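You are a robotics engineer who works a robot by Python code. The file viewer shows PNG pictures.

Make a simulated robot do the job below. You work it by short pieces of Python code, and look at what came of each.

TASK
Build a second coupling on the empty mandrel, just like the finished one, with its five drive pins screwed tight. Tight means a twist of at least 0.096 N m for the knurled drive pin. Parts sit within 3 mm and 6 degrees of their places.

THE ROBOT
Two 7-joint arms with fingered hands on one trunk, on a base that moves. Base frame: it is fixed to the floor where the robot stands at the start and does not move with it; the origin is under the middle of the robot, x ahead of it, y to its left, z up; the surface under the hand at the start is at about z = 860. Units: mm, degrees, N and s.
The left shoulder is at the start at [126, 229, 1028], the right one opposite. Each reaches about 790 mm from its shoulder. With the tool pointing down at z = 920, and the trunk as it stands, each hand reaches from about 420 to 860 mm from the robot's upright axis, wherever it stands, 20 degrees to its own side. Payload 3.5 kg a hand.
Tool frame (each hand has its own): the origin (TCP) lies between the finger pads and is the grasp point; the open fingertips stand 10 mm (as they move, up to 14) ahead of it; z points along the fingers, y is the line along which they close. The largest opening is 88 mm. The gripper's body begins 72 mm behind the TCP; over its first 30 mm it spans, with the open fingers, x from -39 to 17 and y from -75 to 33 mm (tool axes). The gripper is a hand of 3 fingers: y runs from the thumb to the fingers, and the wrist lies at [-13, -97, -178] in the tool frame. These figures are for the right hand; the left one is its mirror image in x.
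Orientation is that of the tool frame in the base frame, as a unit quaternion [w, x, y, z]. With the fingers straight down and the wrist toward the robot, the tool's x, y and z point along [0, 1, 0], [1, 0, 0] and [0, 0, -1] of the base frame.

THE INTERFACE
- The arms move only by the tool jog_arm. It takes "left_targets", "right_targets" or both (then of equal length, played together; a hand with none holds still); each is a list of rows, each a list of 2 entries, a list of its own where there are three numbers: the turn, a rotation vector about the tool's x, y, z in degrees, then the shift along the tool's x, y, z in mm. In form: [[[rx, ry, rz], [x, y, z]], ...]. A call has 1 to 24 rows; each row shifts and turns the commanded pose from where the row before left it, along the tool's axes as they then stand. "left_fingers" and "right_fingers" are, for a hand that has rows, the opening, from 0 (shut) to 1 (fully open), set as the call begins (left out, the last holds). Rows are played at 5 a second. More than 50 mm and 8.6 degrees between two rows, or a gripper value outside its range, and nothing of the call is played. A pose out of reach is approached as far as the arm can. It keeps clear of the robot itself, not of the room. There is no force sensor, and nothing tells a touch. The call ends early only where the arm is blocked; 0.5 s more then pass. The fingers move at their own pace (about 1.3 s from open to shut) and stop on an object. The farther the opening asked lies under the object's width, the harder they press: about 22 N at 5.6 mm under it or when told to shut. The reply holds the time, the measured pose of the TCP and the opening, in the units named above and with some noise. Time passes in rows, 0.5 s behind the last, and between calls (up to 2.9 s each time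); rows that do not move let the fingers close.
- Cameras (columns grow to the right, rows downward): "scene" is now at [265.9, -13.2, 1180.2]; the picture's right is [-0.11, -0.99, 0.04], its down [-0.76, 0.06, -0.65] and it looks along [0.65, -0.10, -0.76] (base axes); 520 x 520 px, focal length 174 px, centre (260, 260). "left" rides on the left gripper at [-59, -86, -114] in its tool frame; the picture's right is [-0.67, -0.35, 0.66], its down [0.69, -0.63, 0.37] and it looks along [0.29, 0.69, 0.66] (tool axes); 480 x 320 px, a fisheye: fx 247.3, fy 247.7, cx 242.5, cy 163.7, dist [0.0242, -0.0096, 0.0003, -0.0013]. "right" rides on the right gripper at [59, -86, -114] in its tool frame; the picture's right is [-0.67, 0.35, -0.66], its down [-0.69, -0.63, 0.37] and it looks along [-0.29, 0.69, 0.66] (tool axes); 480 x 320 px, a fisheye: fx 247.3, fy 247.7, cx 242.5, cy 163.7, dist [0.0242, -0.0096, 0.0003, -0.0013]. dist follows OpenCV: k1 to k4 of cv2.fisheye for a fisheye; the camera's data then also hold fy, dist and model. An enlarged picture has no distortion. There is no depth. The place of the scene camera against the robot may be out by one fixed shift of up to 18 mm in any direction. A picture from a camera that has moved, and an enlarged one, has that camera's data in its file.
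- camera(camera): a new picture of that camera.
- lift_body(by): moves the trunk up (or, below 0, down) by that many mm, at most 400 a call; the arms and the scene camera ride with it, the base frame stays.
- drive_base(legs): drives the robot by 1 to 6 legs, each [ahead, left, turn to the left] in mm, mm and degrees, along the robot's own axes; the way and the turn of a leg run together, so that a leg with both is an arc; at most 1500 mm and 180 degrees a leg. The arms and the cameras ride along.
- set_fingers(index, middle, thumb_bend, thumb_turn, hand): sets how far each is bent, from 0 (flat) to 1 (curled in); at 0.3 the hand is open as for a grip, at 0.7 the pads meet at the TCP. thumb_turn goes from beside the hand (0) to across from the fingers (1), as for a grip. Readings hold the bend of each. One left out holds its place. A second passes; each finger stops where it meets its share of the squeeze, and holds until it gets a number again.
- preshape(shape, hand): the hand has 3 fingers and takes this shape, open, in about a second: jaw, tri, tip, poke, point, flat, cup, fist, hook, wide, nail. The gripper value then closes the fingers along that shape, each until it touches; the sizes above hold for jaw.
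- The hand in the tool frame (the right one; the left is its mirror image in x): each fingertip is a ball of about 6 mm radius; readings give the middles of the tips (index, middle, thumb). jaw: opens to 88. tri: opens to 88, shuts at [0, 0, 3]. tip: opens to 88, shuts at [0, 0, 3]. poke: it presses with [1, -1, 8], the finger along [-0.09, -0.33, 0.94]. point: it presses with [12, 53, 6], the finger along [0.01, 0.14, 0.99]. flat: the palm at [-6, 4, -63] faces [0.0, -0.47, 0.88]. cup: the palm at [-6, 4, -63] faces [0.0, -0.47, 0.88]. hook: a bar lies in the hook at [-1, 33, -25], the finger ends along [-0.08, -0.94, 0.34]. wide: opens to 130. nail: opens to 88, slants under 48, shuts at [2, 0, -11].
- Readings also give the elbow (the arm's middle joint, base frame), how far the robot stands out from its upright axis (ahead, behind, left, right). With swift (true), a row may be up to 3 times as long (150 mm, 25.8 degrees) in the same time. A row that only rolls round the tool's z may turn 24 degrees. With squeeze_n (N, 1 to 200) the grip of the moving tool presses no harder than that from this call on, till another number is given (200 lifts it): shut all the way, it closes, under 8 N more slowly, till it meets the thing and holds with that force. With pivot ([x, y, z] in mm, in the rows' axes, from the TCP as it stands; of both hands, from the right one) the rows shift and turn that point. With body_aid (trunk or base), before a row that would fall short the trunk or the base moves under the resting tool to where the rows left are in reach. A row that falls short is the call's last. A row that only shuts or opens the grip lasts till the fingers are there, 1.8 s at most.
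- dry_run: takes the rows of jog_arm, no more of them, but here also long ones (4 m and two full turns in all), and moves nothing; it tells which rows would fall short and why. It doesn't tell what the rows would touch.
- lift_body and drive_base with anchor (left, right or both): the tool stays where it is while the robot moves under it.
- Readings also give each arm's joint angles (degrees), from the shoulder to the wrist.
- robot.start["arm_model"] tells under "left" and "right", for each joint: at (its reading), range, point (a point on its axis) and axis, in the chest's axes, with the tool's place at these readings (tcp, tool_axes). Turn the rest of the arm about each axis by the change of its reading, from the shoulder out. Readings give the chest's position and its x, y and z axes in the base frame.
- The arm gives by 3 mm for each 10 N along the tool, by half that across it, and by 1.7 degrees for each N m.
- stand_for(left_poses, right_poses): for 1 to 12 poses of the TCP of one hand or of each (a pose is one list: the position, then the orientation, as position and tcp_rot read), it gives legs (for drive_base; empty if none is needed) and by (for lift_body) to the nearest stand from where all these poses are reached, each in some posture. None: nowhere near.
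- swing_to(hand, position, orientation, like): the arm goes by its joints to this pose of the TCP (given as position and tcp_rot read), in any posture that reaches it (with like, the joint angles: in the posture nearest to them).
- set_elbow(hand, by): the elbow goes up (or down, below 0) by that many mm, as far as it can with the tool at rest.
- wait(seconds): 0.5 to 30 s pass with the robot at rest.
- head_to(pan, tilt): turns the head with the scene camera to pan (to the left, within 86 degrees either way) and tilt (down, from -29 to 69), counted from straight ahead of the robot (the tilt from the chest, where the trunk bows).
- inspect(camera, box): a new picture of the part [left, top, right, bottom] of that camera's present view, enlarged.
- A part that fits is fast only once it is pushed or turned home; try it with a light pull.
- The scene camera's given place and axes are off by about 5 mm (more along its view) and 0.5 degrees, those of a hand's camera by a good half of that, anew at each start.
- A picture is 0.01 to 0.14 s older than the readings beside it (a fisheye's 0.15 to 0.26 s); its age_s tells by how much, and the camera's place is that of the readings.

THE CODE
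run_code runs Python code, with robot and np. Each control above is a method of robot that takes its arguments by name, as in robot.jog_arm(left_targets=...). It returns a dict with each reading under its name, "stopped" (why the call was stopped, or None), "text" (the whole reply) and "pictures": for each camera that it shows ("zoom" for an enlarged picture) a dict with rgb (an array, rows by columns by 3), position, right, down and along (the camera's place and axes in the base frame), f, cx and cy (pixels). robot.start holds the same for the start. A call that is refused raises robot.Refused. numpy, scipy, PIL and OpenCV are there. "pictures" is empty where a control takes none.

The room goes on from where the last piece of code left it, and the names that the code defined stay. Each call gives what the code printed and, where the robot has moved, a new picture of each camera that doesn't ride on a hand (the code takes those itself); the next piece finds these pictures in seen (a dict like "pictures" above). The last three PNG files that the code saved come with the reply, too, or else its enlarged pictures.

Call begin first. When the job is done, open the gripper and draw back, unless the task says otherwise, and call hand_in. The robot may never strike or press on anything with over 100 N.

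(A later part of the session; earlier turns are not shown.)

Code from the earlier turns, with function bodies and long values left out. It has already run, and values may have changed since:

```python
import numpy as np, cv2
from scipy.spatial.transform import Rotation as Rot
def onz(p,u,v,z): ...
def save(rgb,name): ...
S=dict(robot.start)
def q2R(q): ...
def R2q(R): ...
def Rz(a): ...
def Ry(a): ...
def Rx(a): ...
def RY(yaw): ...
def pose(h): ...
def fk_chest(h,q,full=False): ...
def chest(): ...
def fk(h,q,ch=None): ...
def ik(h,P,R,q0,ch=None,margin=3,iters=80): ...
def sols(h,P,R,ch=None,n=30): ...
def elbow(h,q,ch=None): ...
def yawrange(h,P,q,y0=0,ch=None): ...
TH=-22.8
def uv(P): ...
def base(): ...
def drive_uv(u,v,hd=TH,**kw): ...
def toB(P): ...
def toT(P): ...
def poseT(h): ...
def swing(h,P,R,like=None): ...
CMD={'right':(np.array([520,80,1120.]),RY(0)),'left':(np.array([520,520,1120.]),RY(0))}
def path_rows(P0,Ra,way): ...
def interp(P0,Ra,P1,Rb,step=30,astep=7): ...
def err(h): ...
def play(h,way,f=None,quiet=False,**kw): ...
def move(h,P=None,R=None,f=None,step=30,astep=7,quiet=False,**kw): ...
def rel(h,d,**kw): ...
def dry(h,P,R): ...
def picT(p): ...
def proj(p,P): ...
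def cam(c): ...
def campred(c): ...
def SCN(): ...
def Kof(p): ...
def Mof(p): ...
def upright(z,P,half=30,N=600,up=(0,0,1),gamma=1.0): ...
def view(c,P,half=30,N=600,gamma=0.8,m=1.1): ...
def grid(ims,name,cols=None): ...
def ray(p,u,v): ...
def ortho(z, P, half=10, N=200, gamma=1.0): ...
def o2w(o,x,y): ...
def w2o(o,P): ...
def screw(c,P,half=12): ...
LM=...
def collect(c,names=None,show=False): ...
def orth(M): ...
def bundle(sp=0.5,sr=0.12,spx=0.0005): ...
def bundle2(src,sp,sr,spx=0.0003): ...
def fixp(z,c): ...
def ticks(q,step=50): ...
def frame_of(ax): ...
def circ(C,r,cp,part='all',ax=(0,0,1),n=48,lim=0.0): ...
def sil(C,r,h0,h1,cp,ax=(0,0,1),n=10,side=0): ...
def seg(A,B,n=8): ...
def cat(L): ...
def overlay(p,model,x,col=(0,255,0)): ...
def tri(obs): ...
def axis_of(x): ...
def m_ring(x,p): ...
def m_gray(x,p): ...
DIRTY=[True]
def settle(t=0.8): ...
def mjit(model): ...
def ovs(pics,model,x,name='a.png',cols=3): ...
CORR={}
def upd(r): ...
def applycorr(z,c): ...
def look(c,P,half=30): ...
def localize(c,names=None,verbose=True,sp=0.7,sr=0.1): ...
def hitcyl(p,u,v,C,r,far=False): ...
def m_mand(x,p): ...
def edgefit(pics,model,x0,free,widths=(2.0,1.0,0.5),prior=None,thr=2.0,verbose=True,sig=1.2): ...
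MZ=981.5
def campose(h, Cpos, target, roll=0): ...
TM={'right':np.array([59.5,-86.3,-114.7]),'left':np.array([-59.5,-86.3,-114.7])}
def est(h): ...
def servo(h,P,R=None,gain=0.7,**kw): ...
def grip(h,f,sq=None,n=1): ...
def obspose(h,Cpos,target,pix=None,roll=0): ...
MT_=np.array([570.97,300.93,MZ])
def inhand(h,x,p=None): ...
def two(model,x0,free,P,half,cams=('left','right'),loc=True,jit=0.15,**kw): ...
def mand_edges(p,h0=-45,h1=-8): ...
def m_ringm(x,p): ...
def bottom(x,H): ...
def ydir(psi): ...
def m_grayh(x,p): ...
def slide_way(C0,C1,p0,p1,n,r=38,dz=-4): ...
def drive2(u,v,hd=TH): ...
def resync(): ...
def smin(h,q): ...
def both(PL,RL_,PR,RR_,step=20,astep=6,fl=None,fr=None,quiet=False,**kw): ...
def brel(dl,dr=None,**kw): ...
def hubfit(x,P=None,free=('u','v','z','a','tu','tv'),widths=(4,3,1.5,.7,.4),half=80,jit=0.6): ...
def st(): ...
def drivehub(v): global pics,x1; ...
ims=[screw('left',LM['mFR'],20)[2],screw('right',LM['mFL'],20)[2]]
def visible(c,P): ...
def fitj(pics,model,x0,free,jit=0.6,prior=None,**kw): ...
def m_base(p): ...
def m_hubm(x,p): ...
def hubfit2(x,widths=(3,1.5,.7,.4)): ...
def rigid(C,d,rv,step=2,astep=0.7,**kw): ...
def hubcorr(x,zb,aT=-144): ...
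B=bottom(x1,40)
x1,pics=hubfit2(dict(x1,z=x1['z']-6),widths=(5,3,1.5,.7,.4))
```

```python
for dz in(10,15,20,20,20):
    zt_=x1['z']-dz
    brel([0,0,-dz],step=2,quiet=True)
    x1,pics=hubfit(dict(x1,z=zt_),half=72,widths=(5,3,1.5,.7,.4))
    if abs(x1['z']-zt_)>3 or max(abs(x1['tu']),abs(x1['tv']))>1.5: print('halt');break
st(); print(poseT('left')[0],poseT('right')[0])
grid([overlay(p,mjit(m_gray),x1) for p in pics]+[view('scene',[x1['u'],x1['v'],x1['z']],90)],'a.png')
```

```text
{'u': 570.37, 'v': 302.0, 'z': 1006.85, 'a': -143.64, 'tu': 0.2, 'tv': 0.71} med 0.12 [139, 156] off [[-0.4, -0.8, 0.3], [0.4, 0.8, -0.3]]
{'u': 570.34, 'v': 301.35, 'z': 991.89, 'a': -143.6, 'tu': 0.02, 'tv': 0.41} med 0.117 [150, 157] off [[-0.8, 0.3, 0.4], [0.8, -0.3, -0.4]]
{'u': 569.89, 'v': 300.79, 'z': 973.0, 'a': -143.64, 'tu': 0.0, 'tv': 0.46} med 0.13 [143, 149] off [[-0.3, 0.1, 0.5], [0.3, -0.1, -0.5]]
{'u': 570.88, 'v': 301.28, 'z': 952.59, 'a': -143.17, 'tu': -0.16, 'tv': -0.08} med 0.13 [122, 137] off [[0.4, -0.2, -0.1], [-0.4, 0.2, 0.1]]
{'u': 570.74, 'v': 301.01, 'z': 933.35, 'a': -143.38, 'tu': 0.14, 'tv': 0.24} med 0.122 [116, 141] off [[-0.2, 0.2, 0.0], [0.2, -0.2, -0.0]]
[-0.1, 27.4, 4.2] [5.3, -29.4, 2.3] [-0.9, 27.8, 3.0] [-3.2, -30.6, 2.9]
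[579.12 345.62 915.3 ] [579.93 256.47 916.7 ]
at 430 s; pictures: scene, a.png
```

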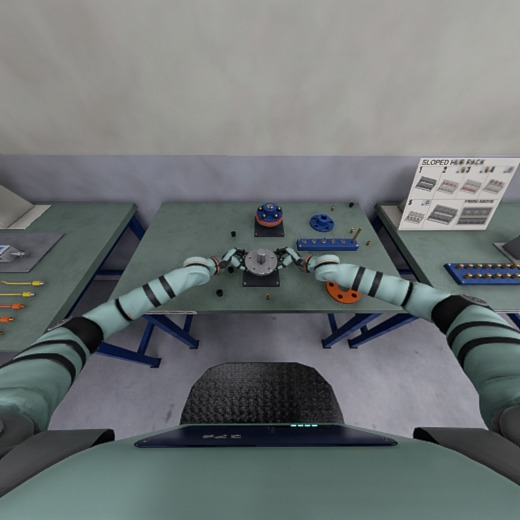

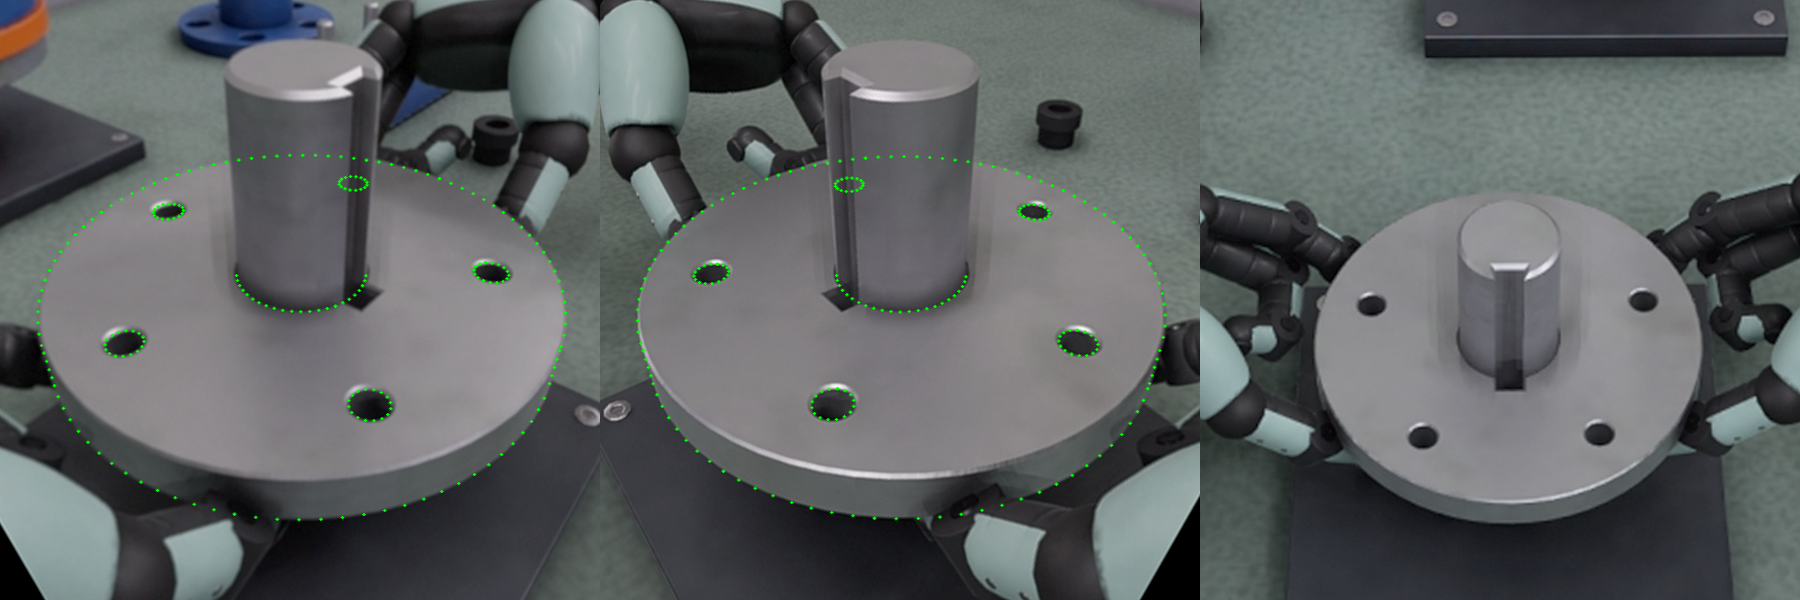

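```python
rigid([MT_[0],MT_[1],920],np.array([0,0,-4.]),[0,0,-0.6])
x1,pics=hubfit(dict(x1,z=x1['z']-4),half=72)
brel([0,0,-12],step=1.5)
x1,pics=hubfit(dict(x1,z=927),half=72); st()
brel([0,0,-3],step=1.5)
brel([0,40,0],[0,-40,0],step=4)
brel([0,10,90],[0,-10,90],step=12)
for c in('left','right'): localize(c)
x1,pics=hubfit(x1,half=72,jit=0.15)
ovs(pics,m_gray,x1,cols=2)
```

```text
{'u': 570.78, 'v': 300.87, 'z': 930.02, 'a': -143.78, 'tu': 0.27, 'tv': 0.15} med 0.135 [114, 144] off [[0.3, 0.6, -0.4], [-0.3, -0.6, 0.4]]
L [579.3 344.4 901.5] [ 0.66 -1.25  4.01] R [579.79 257.06 901.1 ] [ 1.85 -0.9   3.9 ]
{'u': 570.13, 'v': 301.04, 'z': 926.93, 'a': -143.61, 'tu': 0.09, 'tv': -0.02} med 0.128 [114, 140] off [[-0.7, 0.5, -0.3], [0.7, -0.5, 0.3]]
[-0.1, 27.4, 4.2] [-0.4, -29.5, 2.9] [0.0, 27.3, 1.7] [0.6, -29.2, 2.7]
L [579.35 343.01 896.8 ] [ 0.71 -2.64  2.31] R [581.37 257.94 897.8 ] [ 3.44 -0.02  3.6 ]
L [578.93 383.73 896.5 ] [ 0.29 -1.92  2.01] R [580.56 217.8  899.3 ] [ 2.63 -0.17  5.1 ]
L [576.38 395.24 988.3 ] [-2.27 -0.41  3.81] R [580.44 207.   989.8 ] [ 2.5  -0.96  5.6 ]
loc left ['fFR'] [ 0.44  0.23  0.28 -0.01 -0.06  0.06] res 0.2
loc right ['mFL', 'fFL'] [-0.23  0.09  0.72  0.06  0.01 -0.04] res 0.4
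{'u': 570.6, 'v': 300.79, 'z': 926.45, 'a': -143.55, 'tu': -0.23, 'tv': -0.3} med 0.133 [99, 141] off [[-0.1, 0.3, 0.0], [0.1, -0.3, -0.0]]
at 442 s; pictures: scene, a.png
```

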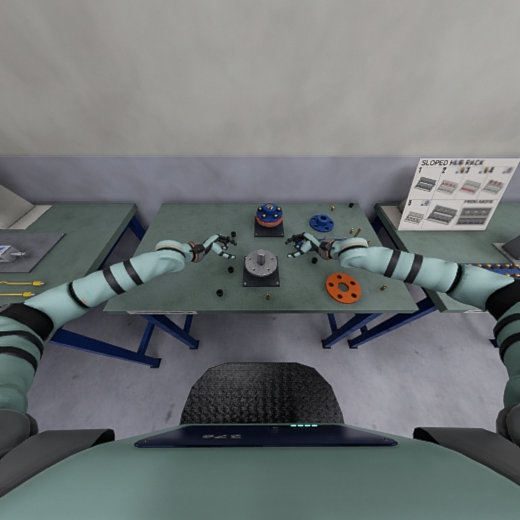

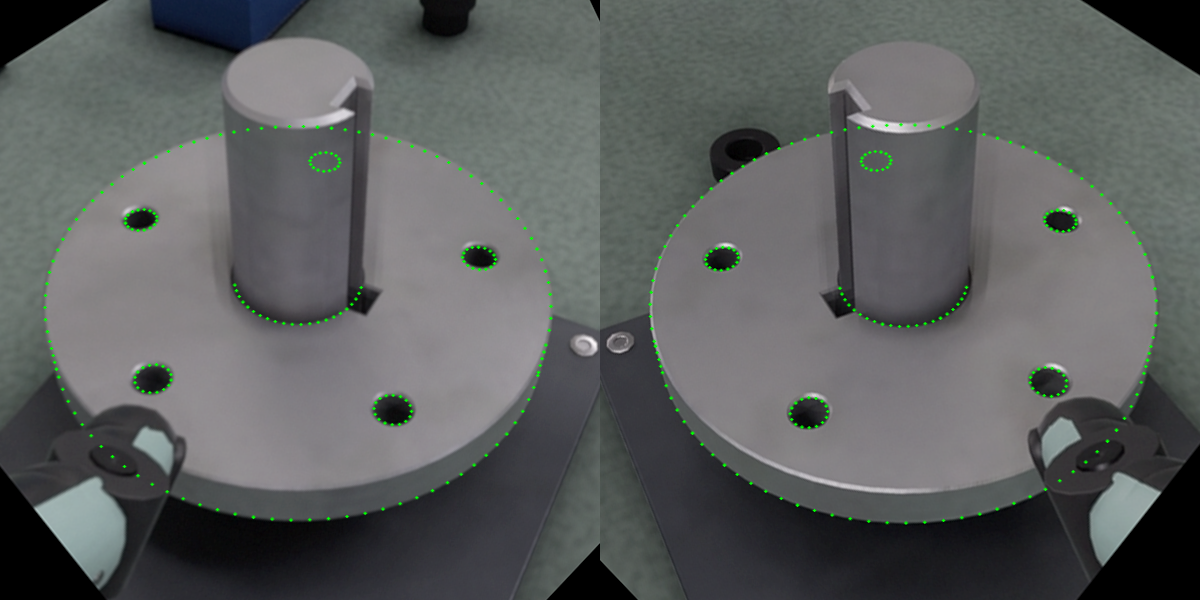

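```python
resync()
both([540,450,1060],RY(0),[560,130,1060],RY(0),step=25)
upd(robot.preshape(shape='tri',hand='left'));upd(robot.preshape(shape='tri',hand='right'))
move('right',[630,20,1020],RY(0),f=1.0)
localize('right')
K1=view('right',[680,90,905],70)
K1b=cam('right')
move('right',[620,-60,1030],Ry(-25)@RY(0))
K2=view('right',[680,90,905],70)
K3=view('right',[680,-40,925],75)
grid([ticks(K1),ticks(K2),ticks(K3)],'a.png')
```

```text
L [ 539.45  448.49 1059.8 ] [-0.55 -1.51 -0.2 ] R [ 558.86  129.81 1058.9 ] [-1.14 -0.19 -1.1 ]
right at [ 630.58   19.59 1019.8 ] err [ 0.58 -0.41 -0.2 ] [ 0.1  -0.48  0.21] w 86.4
loc right ['mBR', 'fFL'] [ 0.4   0.19  0.14  0.02 -0.03 -0.  ] res 0.3
right at [ 619.83  -60.64 1029.2 ] err [-0.17 -0.64 -0.8 ] [ 0.06 -0.04  0.36] w 86.4
at 451 s; pictures: scene, a.png
```

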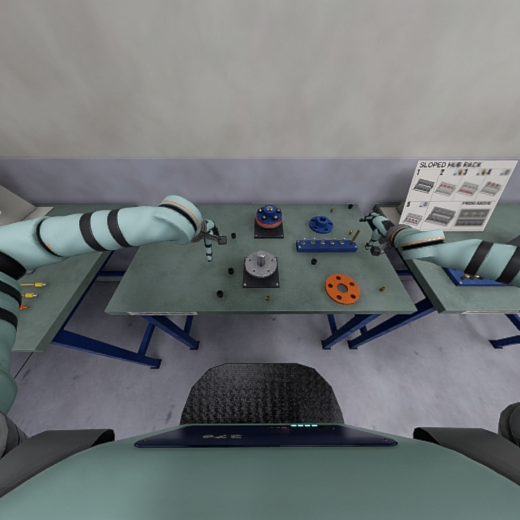

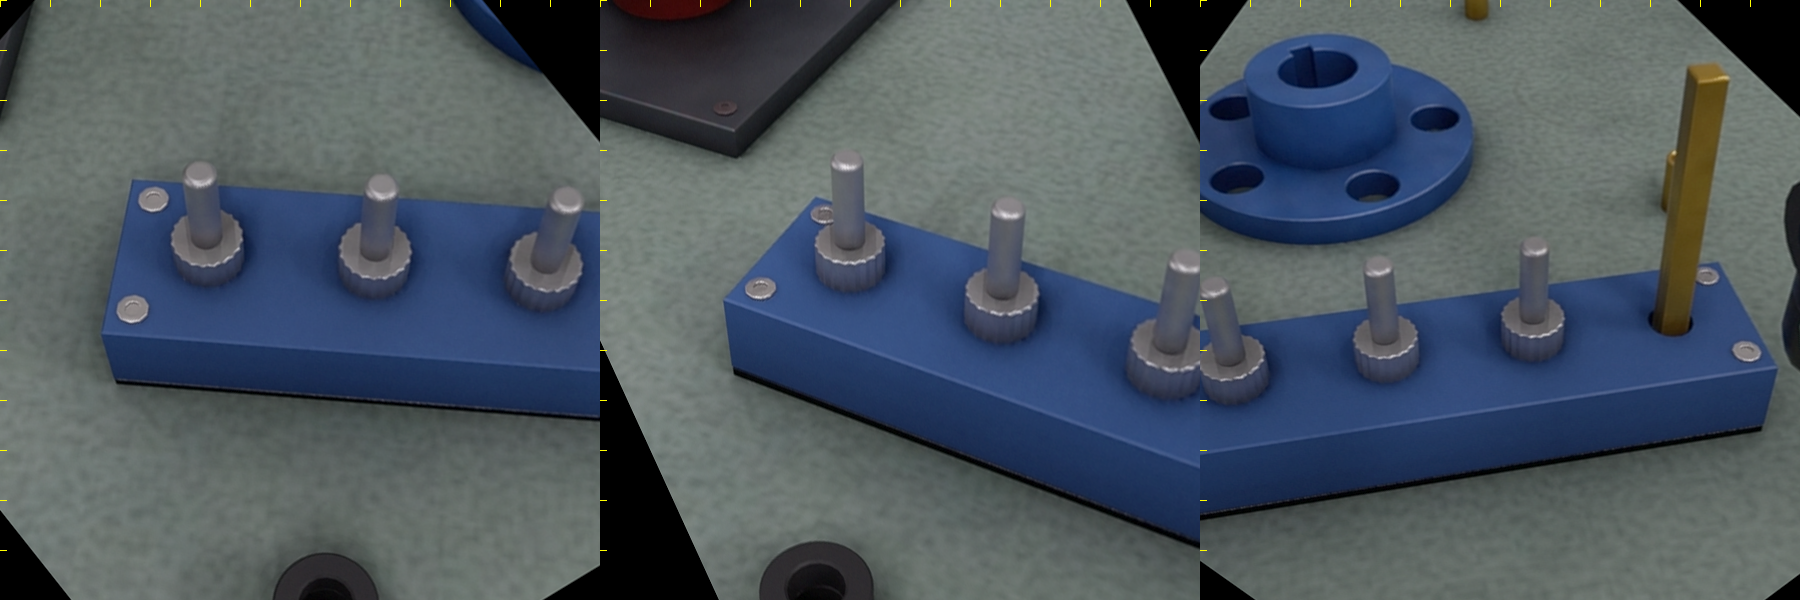

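```python
K1['jit']=0.3
for a_,b_ in (((153,199),(223,214)),((132,309),(160,288)),((200,174),(247,159)),((382,187),(408,207)),((567,199),(586,260))):
    print(tri([(K1,*a_),(K2,*b_)]))
def m_pin(x,p):
    cp=p['position'];ax=axis_of(x);C=np.array([x['u'],x['v'],x['z']])  # C: underside of collar
    L=[sil(C,x['rs'],x['hc']+p.get('s0',9),x['L']-2.5,cp,ax,14),circ(C+ax*(x['L']-0.4),x['rs']-0.6,cp,'far',ax,24,lim=0.3)]
    if p.get('collar',True): L+=[sil(C,x['rc'],1,x['hc']-1,cp,ax,5),circ(C,x['rc'],cp,'near',ax,32,lim=0.2),circ(C+ax*x['hc'],x['rc']-0.2,cp,'near',ax,32,lim=0.2)]
    return L
X=tri([(K1,200,174),(K2,247,159)])[0]
xp=fitj([K1,K2],m_pin,dict(u=X[0],v=X[1],z=X[2]-36,rs=4,rc=8.5,hc=9.5,L=36),['u','v','z','rs','rc','hc','L'],widths=(2,1,.6,.4))
ovs([K1,K2],m_pin,xp,cols=2)
```

```text
(array([717.68, 132.16, 888.99]), np.float64(0.010078980910705854))
(array([684.05, 132.19, 888.61]), np.float64(0.21923296448794075))
(array([700.48, 114.59, 924.02]), np.float64(0.2696677439745394))
(array([700.46,  72.77, 923.86]), np.float64(0.31688111310550776))
(array([700.81,  30.84, 923.52]), np.float64(0.25765847666839004))
{'u': 700.7, 'v': 114.93, 'z': 888.51, 'rs': 4.0, 'rc': 8.88, 'hc': 9.04, 'L': 35.49} med 0.075 [57, 61] off [[-0.1, 0.1, -0.0], [0.3, -0.3, 0.1]]
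at 451 s; pictures: a.png
```

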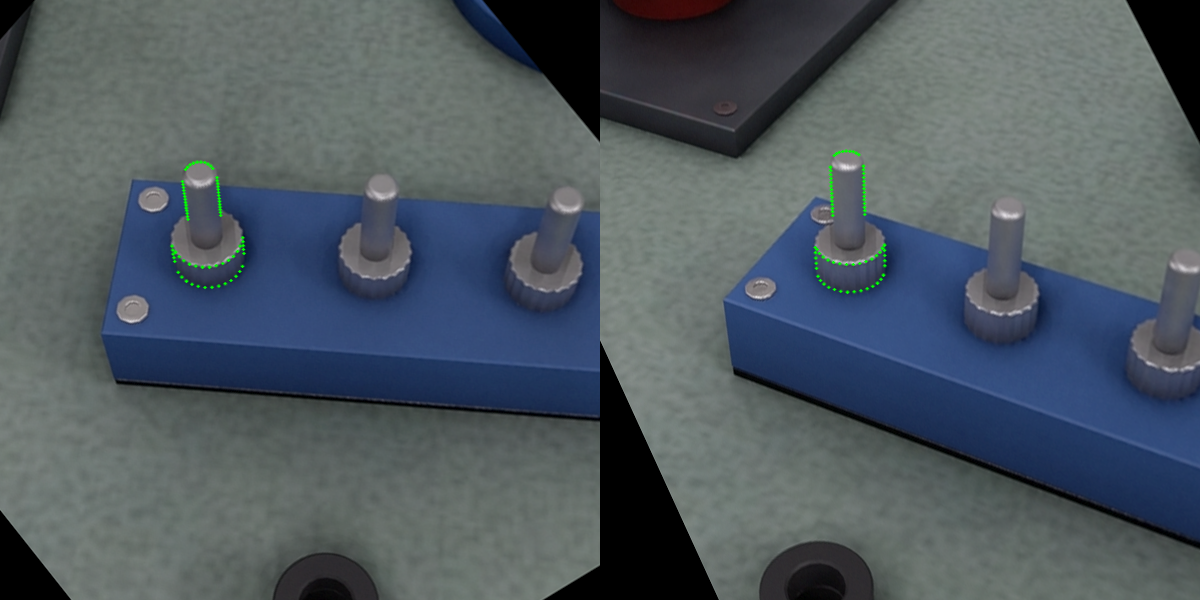

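```python
HZ=926.8
def hole(phi,r=43.9): return np.array([MT_[0],MT_[1],HZ])+r*ydir(phi)
c,C=chest()
qn=[45,45,-30,100,90,-110,100]
for (du,dv,dz) in((0,0,0),(40,80,0),(40,130,0),(40,80,-60)):
    ch=(c+toB([du,dv,dz]),C); out=[]
    for phi,ps in((144,54),(288,18),(72,-18),(0,90),(216,-54)):
        P=toB(hole(phi)+[0,0,9]); q,e=ik('right',P,RY(TH+20),qn,ch)
        out.append((phi,np.round(np.array(yawrange('right',P,q,TH+20,ch))-TH).tolist()))
    for v in(115,-53,-95):
        P=toB([700.7,v,898]); q,e=ik('right',P,RY(TH),qn,ch); out.append((v,round(e,1),round(q[3])))
    print((du,dv,dz),out)
print(S['right_joint angles'],S['left_joint angles'])
```

```text
(0, 0, 0) [(144, [160.0, -60.0]), (288, [140.0, -80.0]), (72, [120.0, -70.0]), (0, [110.0, -70.0]), (216, [220.0, -70.0]), (115, np.float64(0.0), 65), (-53, np.float64(0.1), 57), (-95, np.float64(0.0), 51)]
(40, 80, 0) [(144, [220.0, -60.0]), (288, [220.0, -90.0]), (72, [220.0, -70.0]), (0, [160.0, -90.0]), (216, [220.0, -70.0]), (115, np.float64(0.0), 78), (-53, np.float64(0.0), 61), (-95, np.float64(0.0), 53)]
(40, 130, 0) [(144, [220.0, -70.0]), (288, [220.0, -100.0]), (72, [220.0, -80.0]), (0, [220.0, -100.0]), (216, [220.0, -80.0]), (115, np.float64(0.1), 76), (-53, np.float64(0.0), 51), (-95, np.float64(0.1), 36)]
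(40, 80, -60) [(144, [180.0, -20.0]), (288, [170.0, -70.0]), (72, [180.0, -50.0]), (0, [190.0, -70.0]), (216, [180.0, -30.0]), (115, np.float64(0.0), 85), (-53, np.float64(0.1), 69), (-95, np.float64(0.0), 61)]
[54.0, 85.0, -71.1, 109.8, 22.0, -40.0, 99.9] [70.7, 59.3, -65.4, 122.4, 78.5, -98.0, 109.4]
at 451 s; pictures: none, as the robot has not moved
```

```python
LM['rFL']=np.array([684.05,132.19,888.8]); LM['rBL']=np.array([717.68,132.16,888.8])
move('right',[620,0,1050],RY(0))
drive2(108,380); resync()
PINV=[114.8,72.9,31.0,-10.9,-52.8]
xp.update(rs=4.0,rc=8.9,hc=9.1,L=35.5,tu=0,tv=0)
def pin_approach(k):
    P=np.array([700.7,PINV[k],888.4])
    move('right',P+[0,0,90],RY(0),f=0.36,quiet=True)
    move('right',P+[0,0,22],RY(0),step=15,quiet=True)
    a=view('right',P+[0,0,16],28)
    x=fitj([a],m_pin,dict(xp,u=P[0],v=P[1],z=P[2]),['u','v'],jit=0.01,widths=(5,3,1.5,.7,.4))
    return x,a
x,a=pin_approach(0)
print(est('right')[0],S['right_fingertips'],S['right_joint angles'])
ovs([a],m_pin,x,cols=1)
```

```text
right at [ 620.12    0.87 1050.2 ] err [0.12 0.87 0.2 ] [-0.06 -0.1   0.21] w 86.4
drive None [248.6 305.5 -23. ] [110.79 377.97   0.  ]
(array([-2.73, -0.26,  0.1 ]), array([-0.1 , -0.35, -0.26])) (array([-1.64,  3.55,  0.6 ]), array([ 0.03, -0.16,  0.41]))
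{'u': 700.42, 'v': 116.0} med 0.04 [68] off [[-0.0, 0.0, -0.0]]
[701.19 116.18 910.55] [[6.8, 20.7, 3.1], [-7.8, 22.3, 3.3], [0.2, -22.2, 2.7]] [67.7, 56.2, -83.3, 82.5, 62.2, -49.5, 75.4]
at 460 s; pictures: scene, a.png
```

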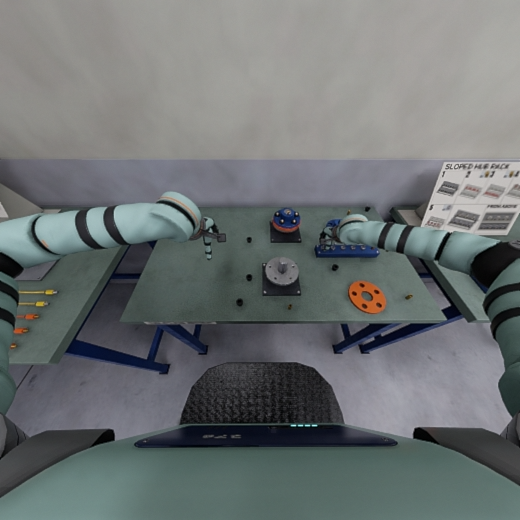

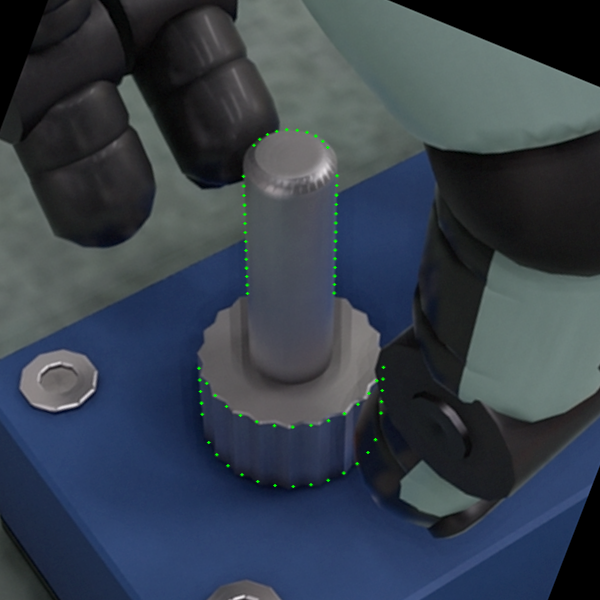

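```python
def tcpc(h):
    if DIRTY[0]: settle()
    P,R=poseT(h); Pc=cam(h)['position']-R@TM[h]
    if h in CORR:
        piv,t,Rd=CORR[h]; return piv+t+Rd@(Pc-piv)
    return Pc
def pinC(x): return np.array([x['u'],x['v'],x['z']])
d=pinC(x)+[0,0,9.8]-tcpc('right'); print(d)
rel('right',d,step=4)
def pinfit1(x,free=('u','v'),half=28,widths=(3,1.5,.7,.4),c='right',prior=None,**kw):
    a=view(c,pinC(x)+[0,0,14],half); a.update(kw)
    return fitj([a],m_pin,x,list(free),jit=0.01,widths=widths,prior=prior),a
x,a=pinfit1(x,('u','v','z'),prior=dict(z=(888.4,0.7))); print('pin in tool',CMD['right'][1].T@(pinC(x)-tcpc('right')))
grip('right',0,10)
x,b=pinfit1(x,('u','v','z','tu','tv'),prior=dict(z=(888.4,0.7))); print('pin in tool',CMD['right'][1].T@(pinC(x)-tcpc('right')))
grid([a,overlay(b,m_pin,x)],'a.png')
```

```text
[ -0.64  -0.53 -11.91]
right at [702.3 115.8 900. ] err [2.24 1.53 1.51] [ 0.03 -0.16  0.21] w 32.0
{'u': 700.56, 'v': 115.54, 'z': 888.21} med 0.045 [67] off [[0.0, -0.0, -0.0]]
pin in tool [-0.13 -2.06  9.49]
grip right 0 w 10.9 [[7.6, 10.4, 3.5], [-6.8, 10.2, 3.0], [0.8, -13.6, 3.1]] 
{'u': 700.96, 'v': 115.54, 'z': 888.3, 'tu': -1.13, 'tv': -0.13} med 0.043 [47] off [[-0.0, -0.0, -0.0]]
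pin in tool [-0.17 -1.76  9.41]
at 464 s; pictures: scene, a.png
```

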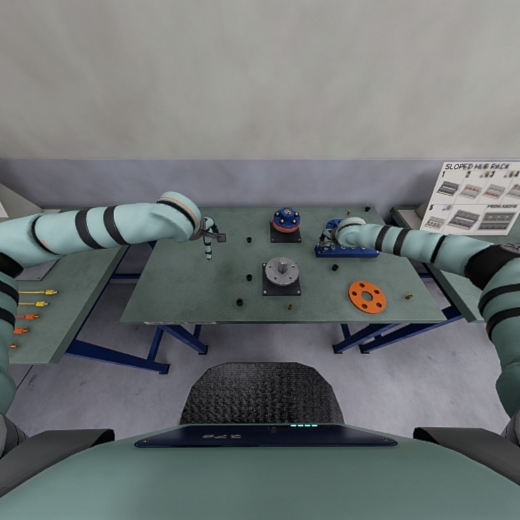

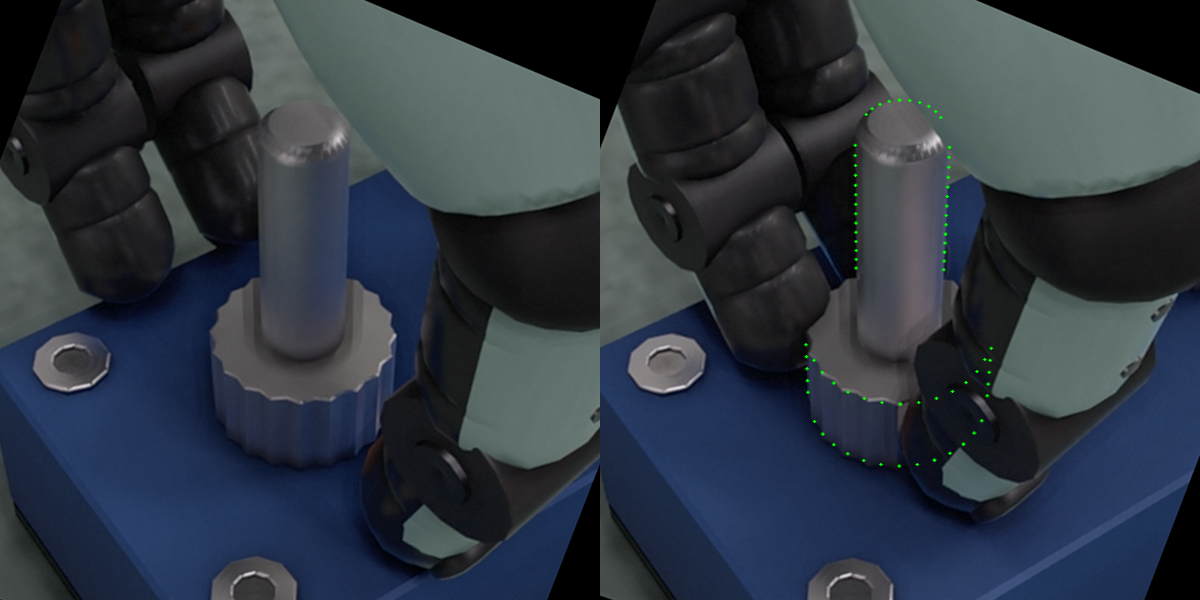

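```python
rel('right',[0,0,8],step=2)
x,a=pinfit1(dict(x,z=x['z']+8),('u','v','z','tu','tv'),prior=dict(z=(x['z']+8,1.0))); print('pin in tool',CMD['right'][1].T@(pinC(x)-tcpc('right')),S['right_fingertips'])
rel('right',[0,0,17],step=3)
x,b=pinfit1(dict(x,z=x['z']+17),('u','v','z','tu','tv'),prior=dict(z=(x['z']+17,1.0)),half=35); print('pin in tool',CMD['right'][1].T@(pinC(x)-tcpc('right')),S['right_fingertips'])
grid([overlay(a,m_pin,x),overlay(b,m_pin,x),view('left',pinC(x)+[0,0,10],40) if visible('left',pinC(x)) else b],'a.png')
```

```text
right at [700.64 117.16 906.9 ] err [0.58 2.89 0.41] [ 0.03 -0.16  0.21] w 9.4
{'u': 700.52, 'v': 115.02, 'z': 896.27, 'tu': 0.53, 'tv': -3.46} med 0.068 [50] off [[-0.0, -0.0, -0.0]]
pin in tool [ 0.01 -1.07 10.23] [[7.6, 10.4, 3.5], [-8.1, 9.3, 3.7], [0.8, -13.6, 3.1]]
right at [701.99 115.78 924.6 ] err [1.93 1.5  1.11] [ 0.03 -0.16  0.21] w 11.6
{'u': 699.79, 'v': 114.34, 'z': 913.06, 'tu': 1.5, 'tv': -4.25} med 0.049 [48] off [[0.0, 0.0, -0.0]]
pin in tool [ 0.03 -1.13 10.75] [[7.6, 10.4, 3.5], [-5.8, 9.9, 4.6], [-0.4, -13.7, 2.4]]
at 468 s; pictures: scene, a.png
```

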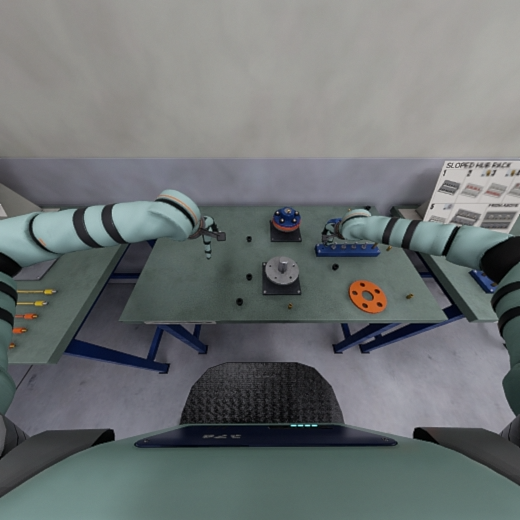

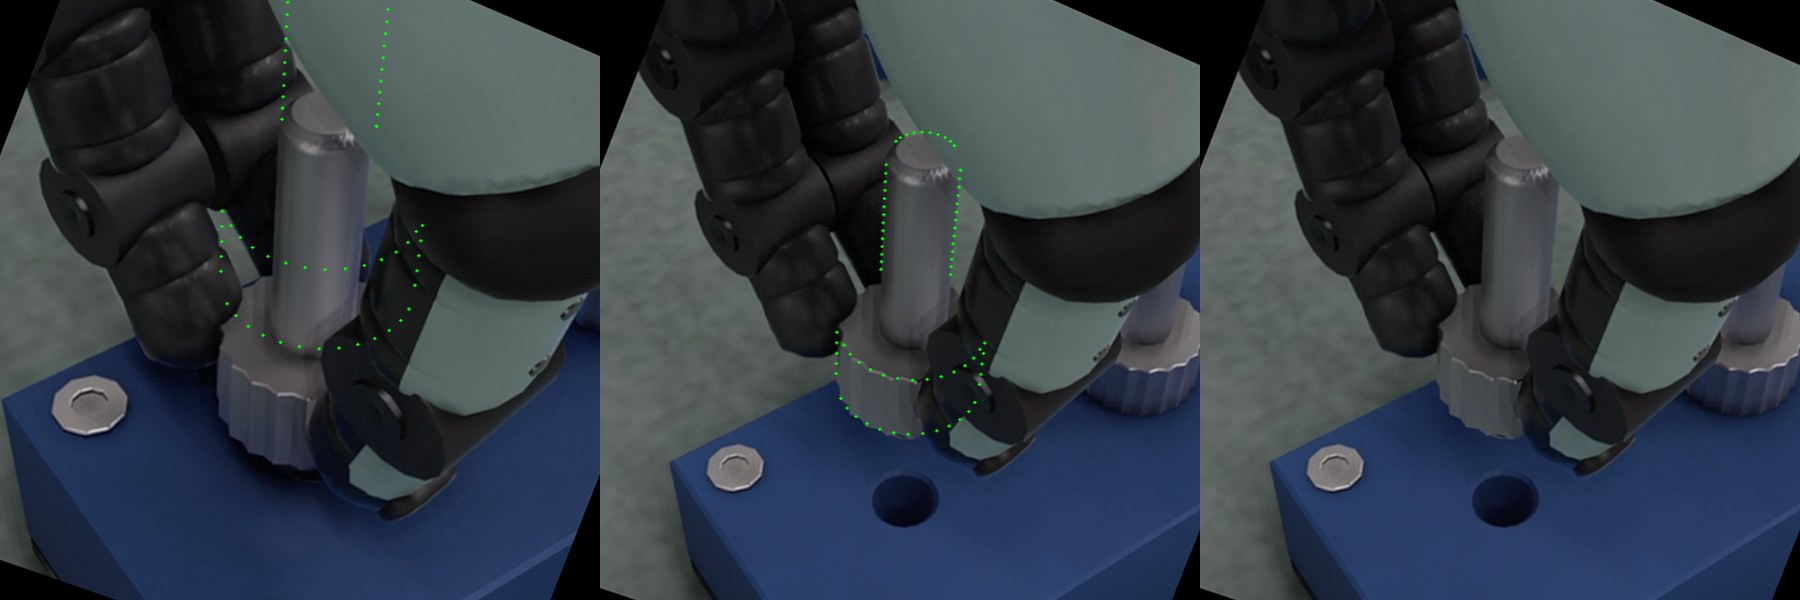

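```python
Hh=hole(144.4)
PL,RL2,a_=obspose('left',np.array([500,535,1000.]),Hh+[0,0,8]); print(PL,a_)
rel('right',[0,0,95],step=20,quiet=True)
both(PL+[0,20,40],RL2,Hh+[0,0,95],RY(54),step=30,fl=0.1)
both(PL,RL2,Hh+[0,0,32],RY(54),step=15)
localize('left');localize('right')
P=tcpc('right'); x=dict(x,u=P[0]-0.6,v=P[1]-0.9,z=P[2]-11,tu=4,tv=-1.3)
a=view('right',pinC(x)+[0,0,8],35); b=view('left',pinC(x)+[0,0,8],35)
print(S['right_fingertips'])
grid([overlay(a,m_pin,x),overlay(b,m_pin,x),cam('left')['rgb']],'a.png')
```

```text
[575.75 415.49 937.93] [-82.28  27.2 ]
L [575.62 436.25 976.9 ] [-0.12  0.76 -1.03] R [ 533.65  326.29 1020.7 ] [-1.62 -0.19 -1.1 ]
L [576.86 415.51 938.7 ] [1.11 0.02 0.77] R [534.72 328.15 958.  ] [-0.56  1.67 -0.8 ]
loc left ['mFL', 'mFR', 'mBL'] [ 0.54 -0.39 -1.33 -0.04 -0.01  0.01] res 0.9
loc right ['fFR'] [ 0.4  -0.33  0.89 -0.05 -0.14 -0.03] res 0.4
[[7.8, 10.0, 2.0], [-5.8, 9.9, 4.6], [1.3, -12.6, 1.3]]
at 476 s; pictures: scene, a.png
```

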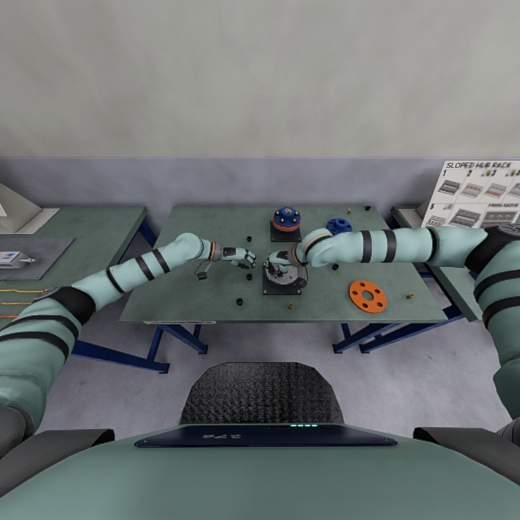

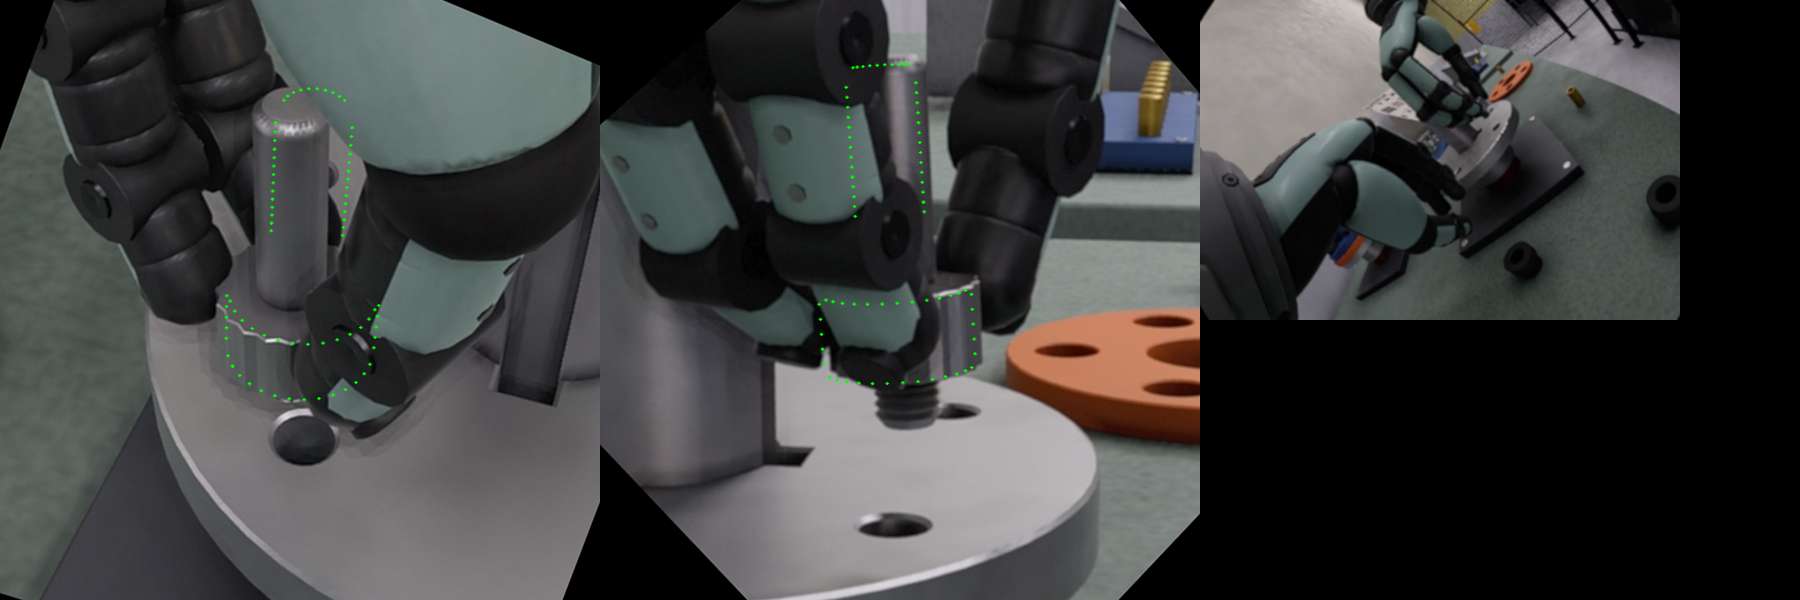

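```python
def capsules(h):
    P,R=poseT(h); T_=np.array(S[h+'_fingertips'],float); sg=1 if h=='right' else -1; L=[]
    for k,s in((0,1),(1,-1)):
        t=T_[k]; w=np.clip((t[1]-10)/25,0,1.5)
        pts=[t,t+[sg*s*1.0,9-5*w,-14],t+[sg*s*2.5,17-8*w,-34],np.array([sg*(s*10+1),27,-68])]
        L+=[(pts[0],pts[1],7),(pts[1],pts[2],8.5),(pts[2],pts[3],8.5)]
    t=T_[2]; w=np.clip((-t[1]-12)/25,0,1.5)
    pts=[t,t+[0,-8+3*w,-17],t+[0,-13+10*w,-43],np.array([sg*3,-24,-72])]
    L+=[(pts[0],pts[1],7),(pts[1],pts[2],9),(pts[2]+[0,1,-8],pts[3],15),(pts[1]+[-4,0,0],pts[1]+[4,0,0],8.5)]
    L+=[(np.array([0,25,-70.]),np.array([-sg*5,-70,-110.]),26)]
    return [(P+R@a,P+R@b,r) for a,b,r in L]
def occl(cp,P,caps,gap=1.5):
    D=P-cp; Ln=np.linalg.norm(D,axis=1); D=D/Ln[:,None]; m=np.zeros(len(P),bool)
    for A,B,r in caps:
        n=max(2,int(np.linalg.norm(B-A)/(0.5*r))+1)
        for Q in np.linspace(A,B,n):
            t=D@(Q-cp); d2=((Q-cp)@(Q-cp))-t*t
            m|=(d2<r*r)&(t-np.sqrt(np.maximum(r*r-d2,0))*0.5<Ln-gap)
    return m
def occl_cyl(cp,P,C,r,z0,z1):
    D=P-cp; o=(cp-C)[:2]; a=(D[:,:2]**2).sum(1); b=D[:,:2]@o; c=o@o-r*r; ds=b*b-a*c; ok=ds>0
    s=np.sqrt(np.maximum(ds,0)); t0=(-b-s)/a; t1=np.minimum((-b+s)/a,0.995)
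    za=cp[2]+t0*D[:,2]; zb=cp[2]+t1*D[:,2]
    return ok&(t0<t1)&(np.maximum(za,zb)>z0)&(np.minimum(za,zb)<z1)
def masked(L,p,cyls=(),key=''):
    # masks are worked out once per picture and feature set
    k='_m'+key
    if k not in p:
        p[k]=[]
        for P,T,m in L:
            o=occl(p['position'],P,p.get('caps',[]))
            for C,r,z0,z1 in cyls: o|=occl_cyl(p['position'],P,np.array(C),r,z0,z1)
            p[k].append(~o)
    return [(P,T,m&mm) for (P,T,m),mm in zip(L,p[k])]
DONE={}   # hole index -> underside height of the pin in it
def holeP(x,k): return np.array([MT_[0],MT_[1],HZ])+43.85*ydir(x['a']+72*k)
def m_env(x,p):
    cp=p['position'];C=np.array([MT_[0],MT_[1],HZ])
    L=[circ(C-[0,0,0.2],58.6,cp,'far',n=96),circ(C-[0,0,11.6],58.6,cp,'near',n=96,lim=0.15)]
    for k in range(5):
        if k not in DONE and k!=x.get('skip',-1): L.append(circ(holeP(x,k)-[0,0,0.1],4.0,cp,'all',n=20))
    cy=[(MT_,16.5,HZ,MZ+1)]
    for k,z in DONE.items(): cy+=[(holeP(x,k),10,z,z+10),(holeP(x,k),5,z,z+37)]
    if 'u' in x: cy+=[(pinC(x),11,x['z']-1,x['z']+10),(pinC(x),6,x['z']-x.get('ls',7)-1,x['z']+37)]
    L=masked(L,p,cy,'env')
    return L+masked([sil(MT_,15.05,-42,-3,cp,n=16),circ(MT_,13.9,cp,'far',n=36,lim=0.3)],p,cy[1:],'mand')
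def m_pin2(x,p):
    cp=p['position'];ax=axis_of(x);C=pinC(x); el=np.degrees(np.arctan2(cp[2]-C[2],np.linalg.norm((cp-C)[:2])))
    s0=9*np.tan(np.radians(el))+1
    L=[sil(C,x['rs'],x['hc']+min(s0,10),x['L']-2.5,cp,ax,16),circ(C+ax*(x['L']-0.4),x['rs']-0.6,cp,'far',ax,24,lim=0.3),
       sil(C,x['rc'],1,x['hc']-1,cp,ax,6),circ(C,x['rc'],cp,'near',ax,40,lim=0.2),circ(C+ax*x['hc'],x['rc']-0.2,cp,'near',ax,40,lim=0.2)]
    if p.get('stub'): L+=[sil(C,x['rt'],-x['ls']+1.2,-3,cp,ax,6),circ(C-ax*x['ls'],x['rt']-0.8,cp,'near',ax,24,lim=0.3)]
    return masked(L,p,[(MT_,16,HZ,MZ+1)],'pin')
def m_pinenv(x,p): return m_env(x,p) if p.get('what')=='env' else m_pin2(x,p)
def clearmask(pics):
    for p in pics:
        for k in [k for k in p if k.startswith('_m')]: del p[k]
def pinpics(x,stub=True,cams=('right','left')):
    pics=[]; caps=capsules('right')+capsules('left')
    for c in cams:
        a=view(c,pinC(x)+[0,0,12],28); b=view(c,[MT_[0],MT_[1],HZ+10],72); b['what']='env'
        a['stub']=stub and c=='left'
        for q in(a,b): q['grp']=c; q['caps']=caps
        pics+=[a,b]
    return pics
CORR.clear()
x.update(a=0.4,rt=3.7,ls=7.0,tu=0,tv=0)
pics=pinpics(x)
x=fitj(pics,m_pinenv,x,['u','v','z','tu','tv','a'],widths=(3,2,1,.6,.4),jit=1.0)
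clearmask(pics); x=fitj(pics,m_pinenv,x,['u','v','z','tu','tv','a','rt','ls'],widths=(2,1,.6,.4),jit=1.0)
ovs(pics,m_pinenv,x,cols=2)
```

```text
{'u': 533.82, 'v': 327.58, 'z': 946.88, 'tu': 2.89, 'tv': 0.83, 'a': 0.33} med 0.102 [24, 116, 55, 81] off [[-0.3, 0.1, -1.7], [-0.4, 1.0, 1.1]]
{'u': 533.84, 'v': 327.64, 'z': 947.2, 'tu': 2.86, 'tv': 0.72, 'a': 0.3, 'rt': 3.54, 'ls': 7.39} med 0.093 [25, 115, 59, 79] off [[-0.3, 0.1, -1.7], [-0.4, 0.9, 1.1]]
at 476 s; pictures: a.png
```

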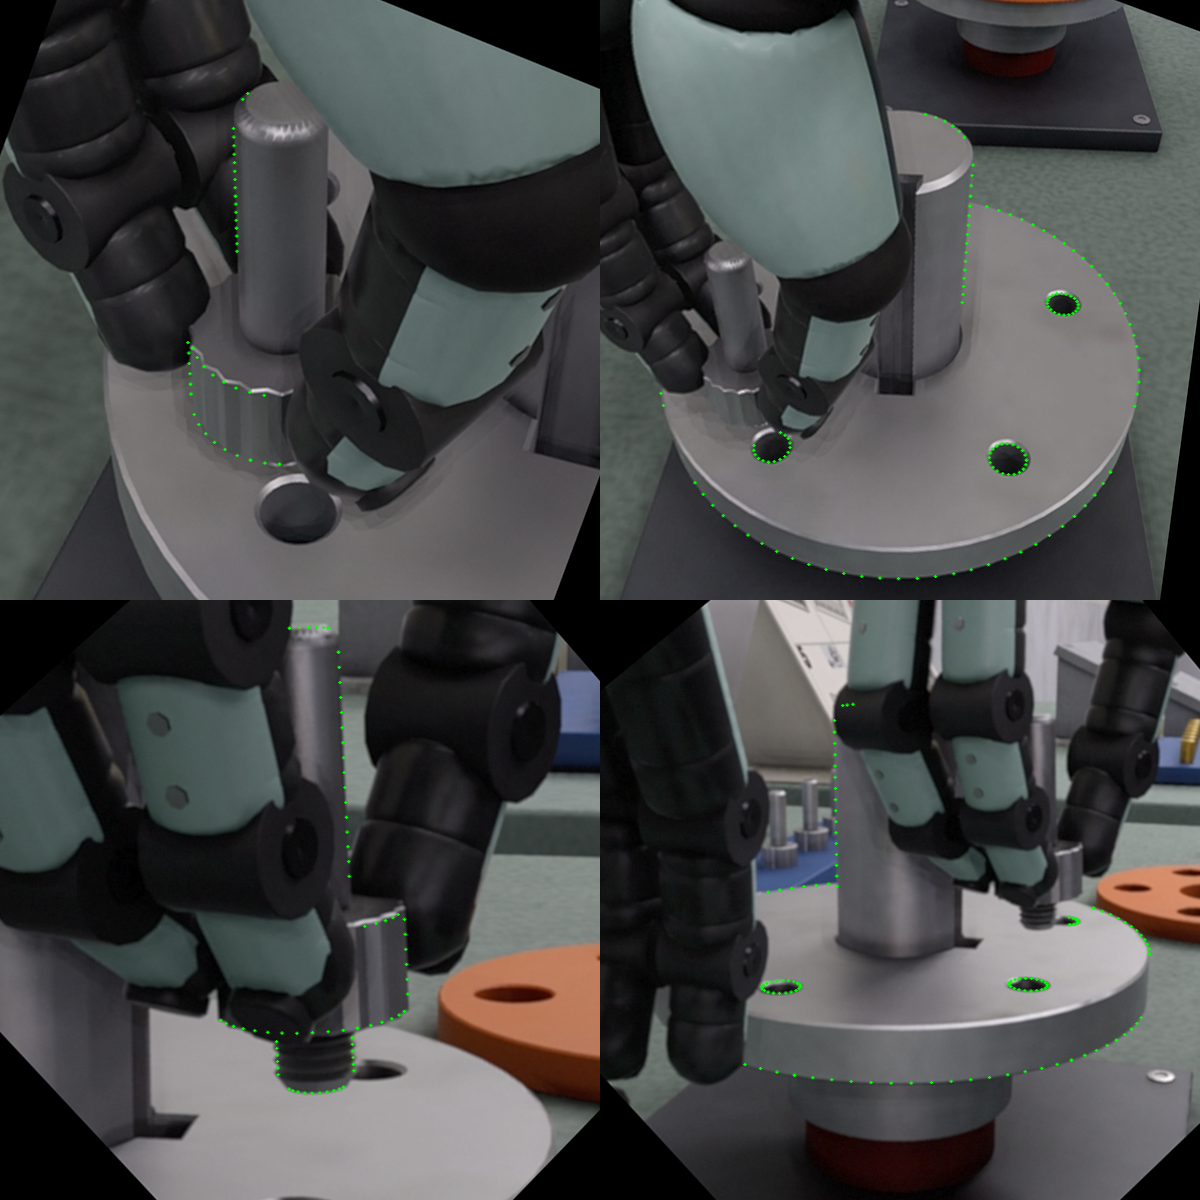

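```python
_caps=capsules
def capsules(h):
    return [(a,b,{15:12,9:7.5,8.5:8,7:6.8}.get(r,r)) for a,b,r in _caps(h)]
def tipof(x): return pinC(x)-axis_of(x)*x['ls']
def pinfit(x,stub=True,widths=(2.5,1.5,1,.6,.4),free=('u','v','z','tu','tv','a')):
    pics=pinpics(x,stub)
    x=fitj(pics,m_pinenv,x,list(free),widths=widths,jit=1.0)
    return x,pics
def rot_about(h,C,d,rv,**kw):
    Rd=Rot.from_rotvec(rv,degrees=True).as_matrix(); C=np.array(C,float)
    return move(h,C+d+Rd@(CMD[h][0]-C),Rd@CMD[h][1],**kw)
def pincorr(x,k,h,tilt=1.0):
    T_=tipof(x); Hh=holeP(x,k); d=Hh+[0,0,h]-T_
    rot_about('right',T_,d,tilt*np.array([x['tv'],-x['tu'],0]),step=3,astep=1.5,quiet=True)
    y=dict(x,tu=x['tu']*(1-tilt),tv=x['tv']*(1-tilt)); C=Hh+[0,0,h]+axis_of(y)*x['ls']
    return dict(y,u=C[0],v=C[1],z=C[2])
x['ls']=7.4;x['rt']=3.55
K=2
x=pincorr(x,K,3.0); x,pics=pinfit(x); print('tip',tipof(x)-holeP(x,K),S['right_fingertips'])
x=pincorr(x,K,1.5,0.7); x,pics=pinfit(x); print('tip',tipof(x)-holeP(x,K),S['right_fingertips'])
ovs([pics[0],pics[2]],m_pinenv,x,cols=2)
```

```text
{'u': 535.69, 'v': 327.27, 'z': 937.32, 'tu': 0.36, 'tv': -0.08, 'a': 0.2} med 0.078 [51, 102, 61, 64] off [[0.1, -0.2, 1.5], [0.8, -0.3, 0.8]]
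tip [0.24 0.71 3.12] [[7.8, 10.0, 2.0], [-5.8, 9.9, 4.6], [1.3, -12.6, 1.3]]
{'u': 535.34, 'v': 326.46, 'z': 935.42, 'tu': -0.06, 'tv': -0.19, 'a': 0.03} med 0.079 [51, 106, 59, 57] off [[0.9, 0.2, 0.9], [0.6, -0.2, 0.8]]
tip [-0.14 -0.2   1.22] [[7.8, 10.0, 2.0], [-5.8, 9.9, 4.6], [1.3, -12.6, 1.3]]
at 479 s; pictures: scene, a.png
```

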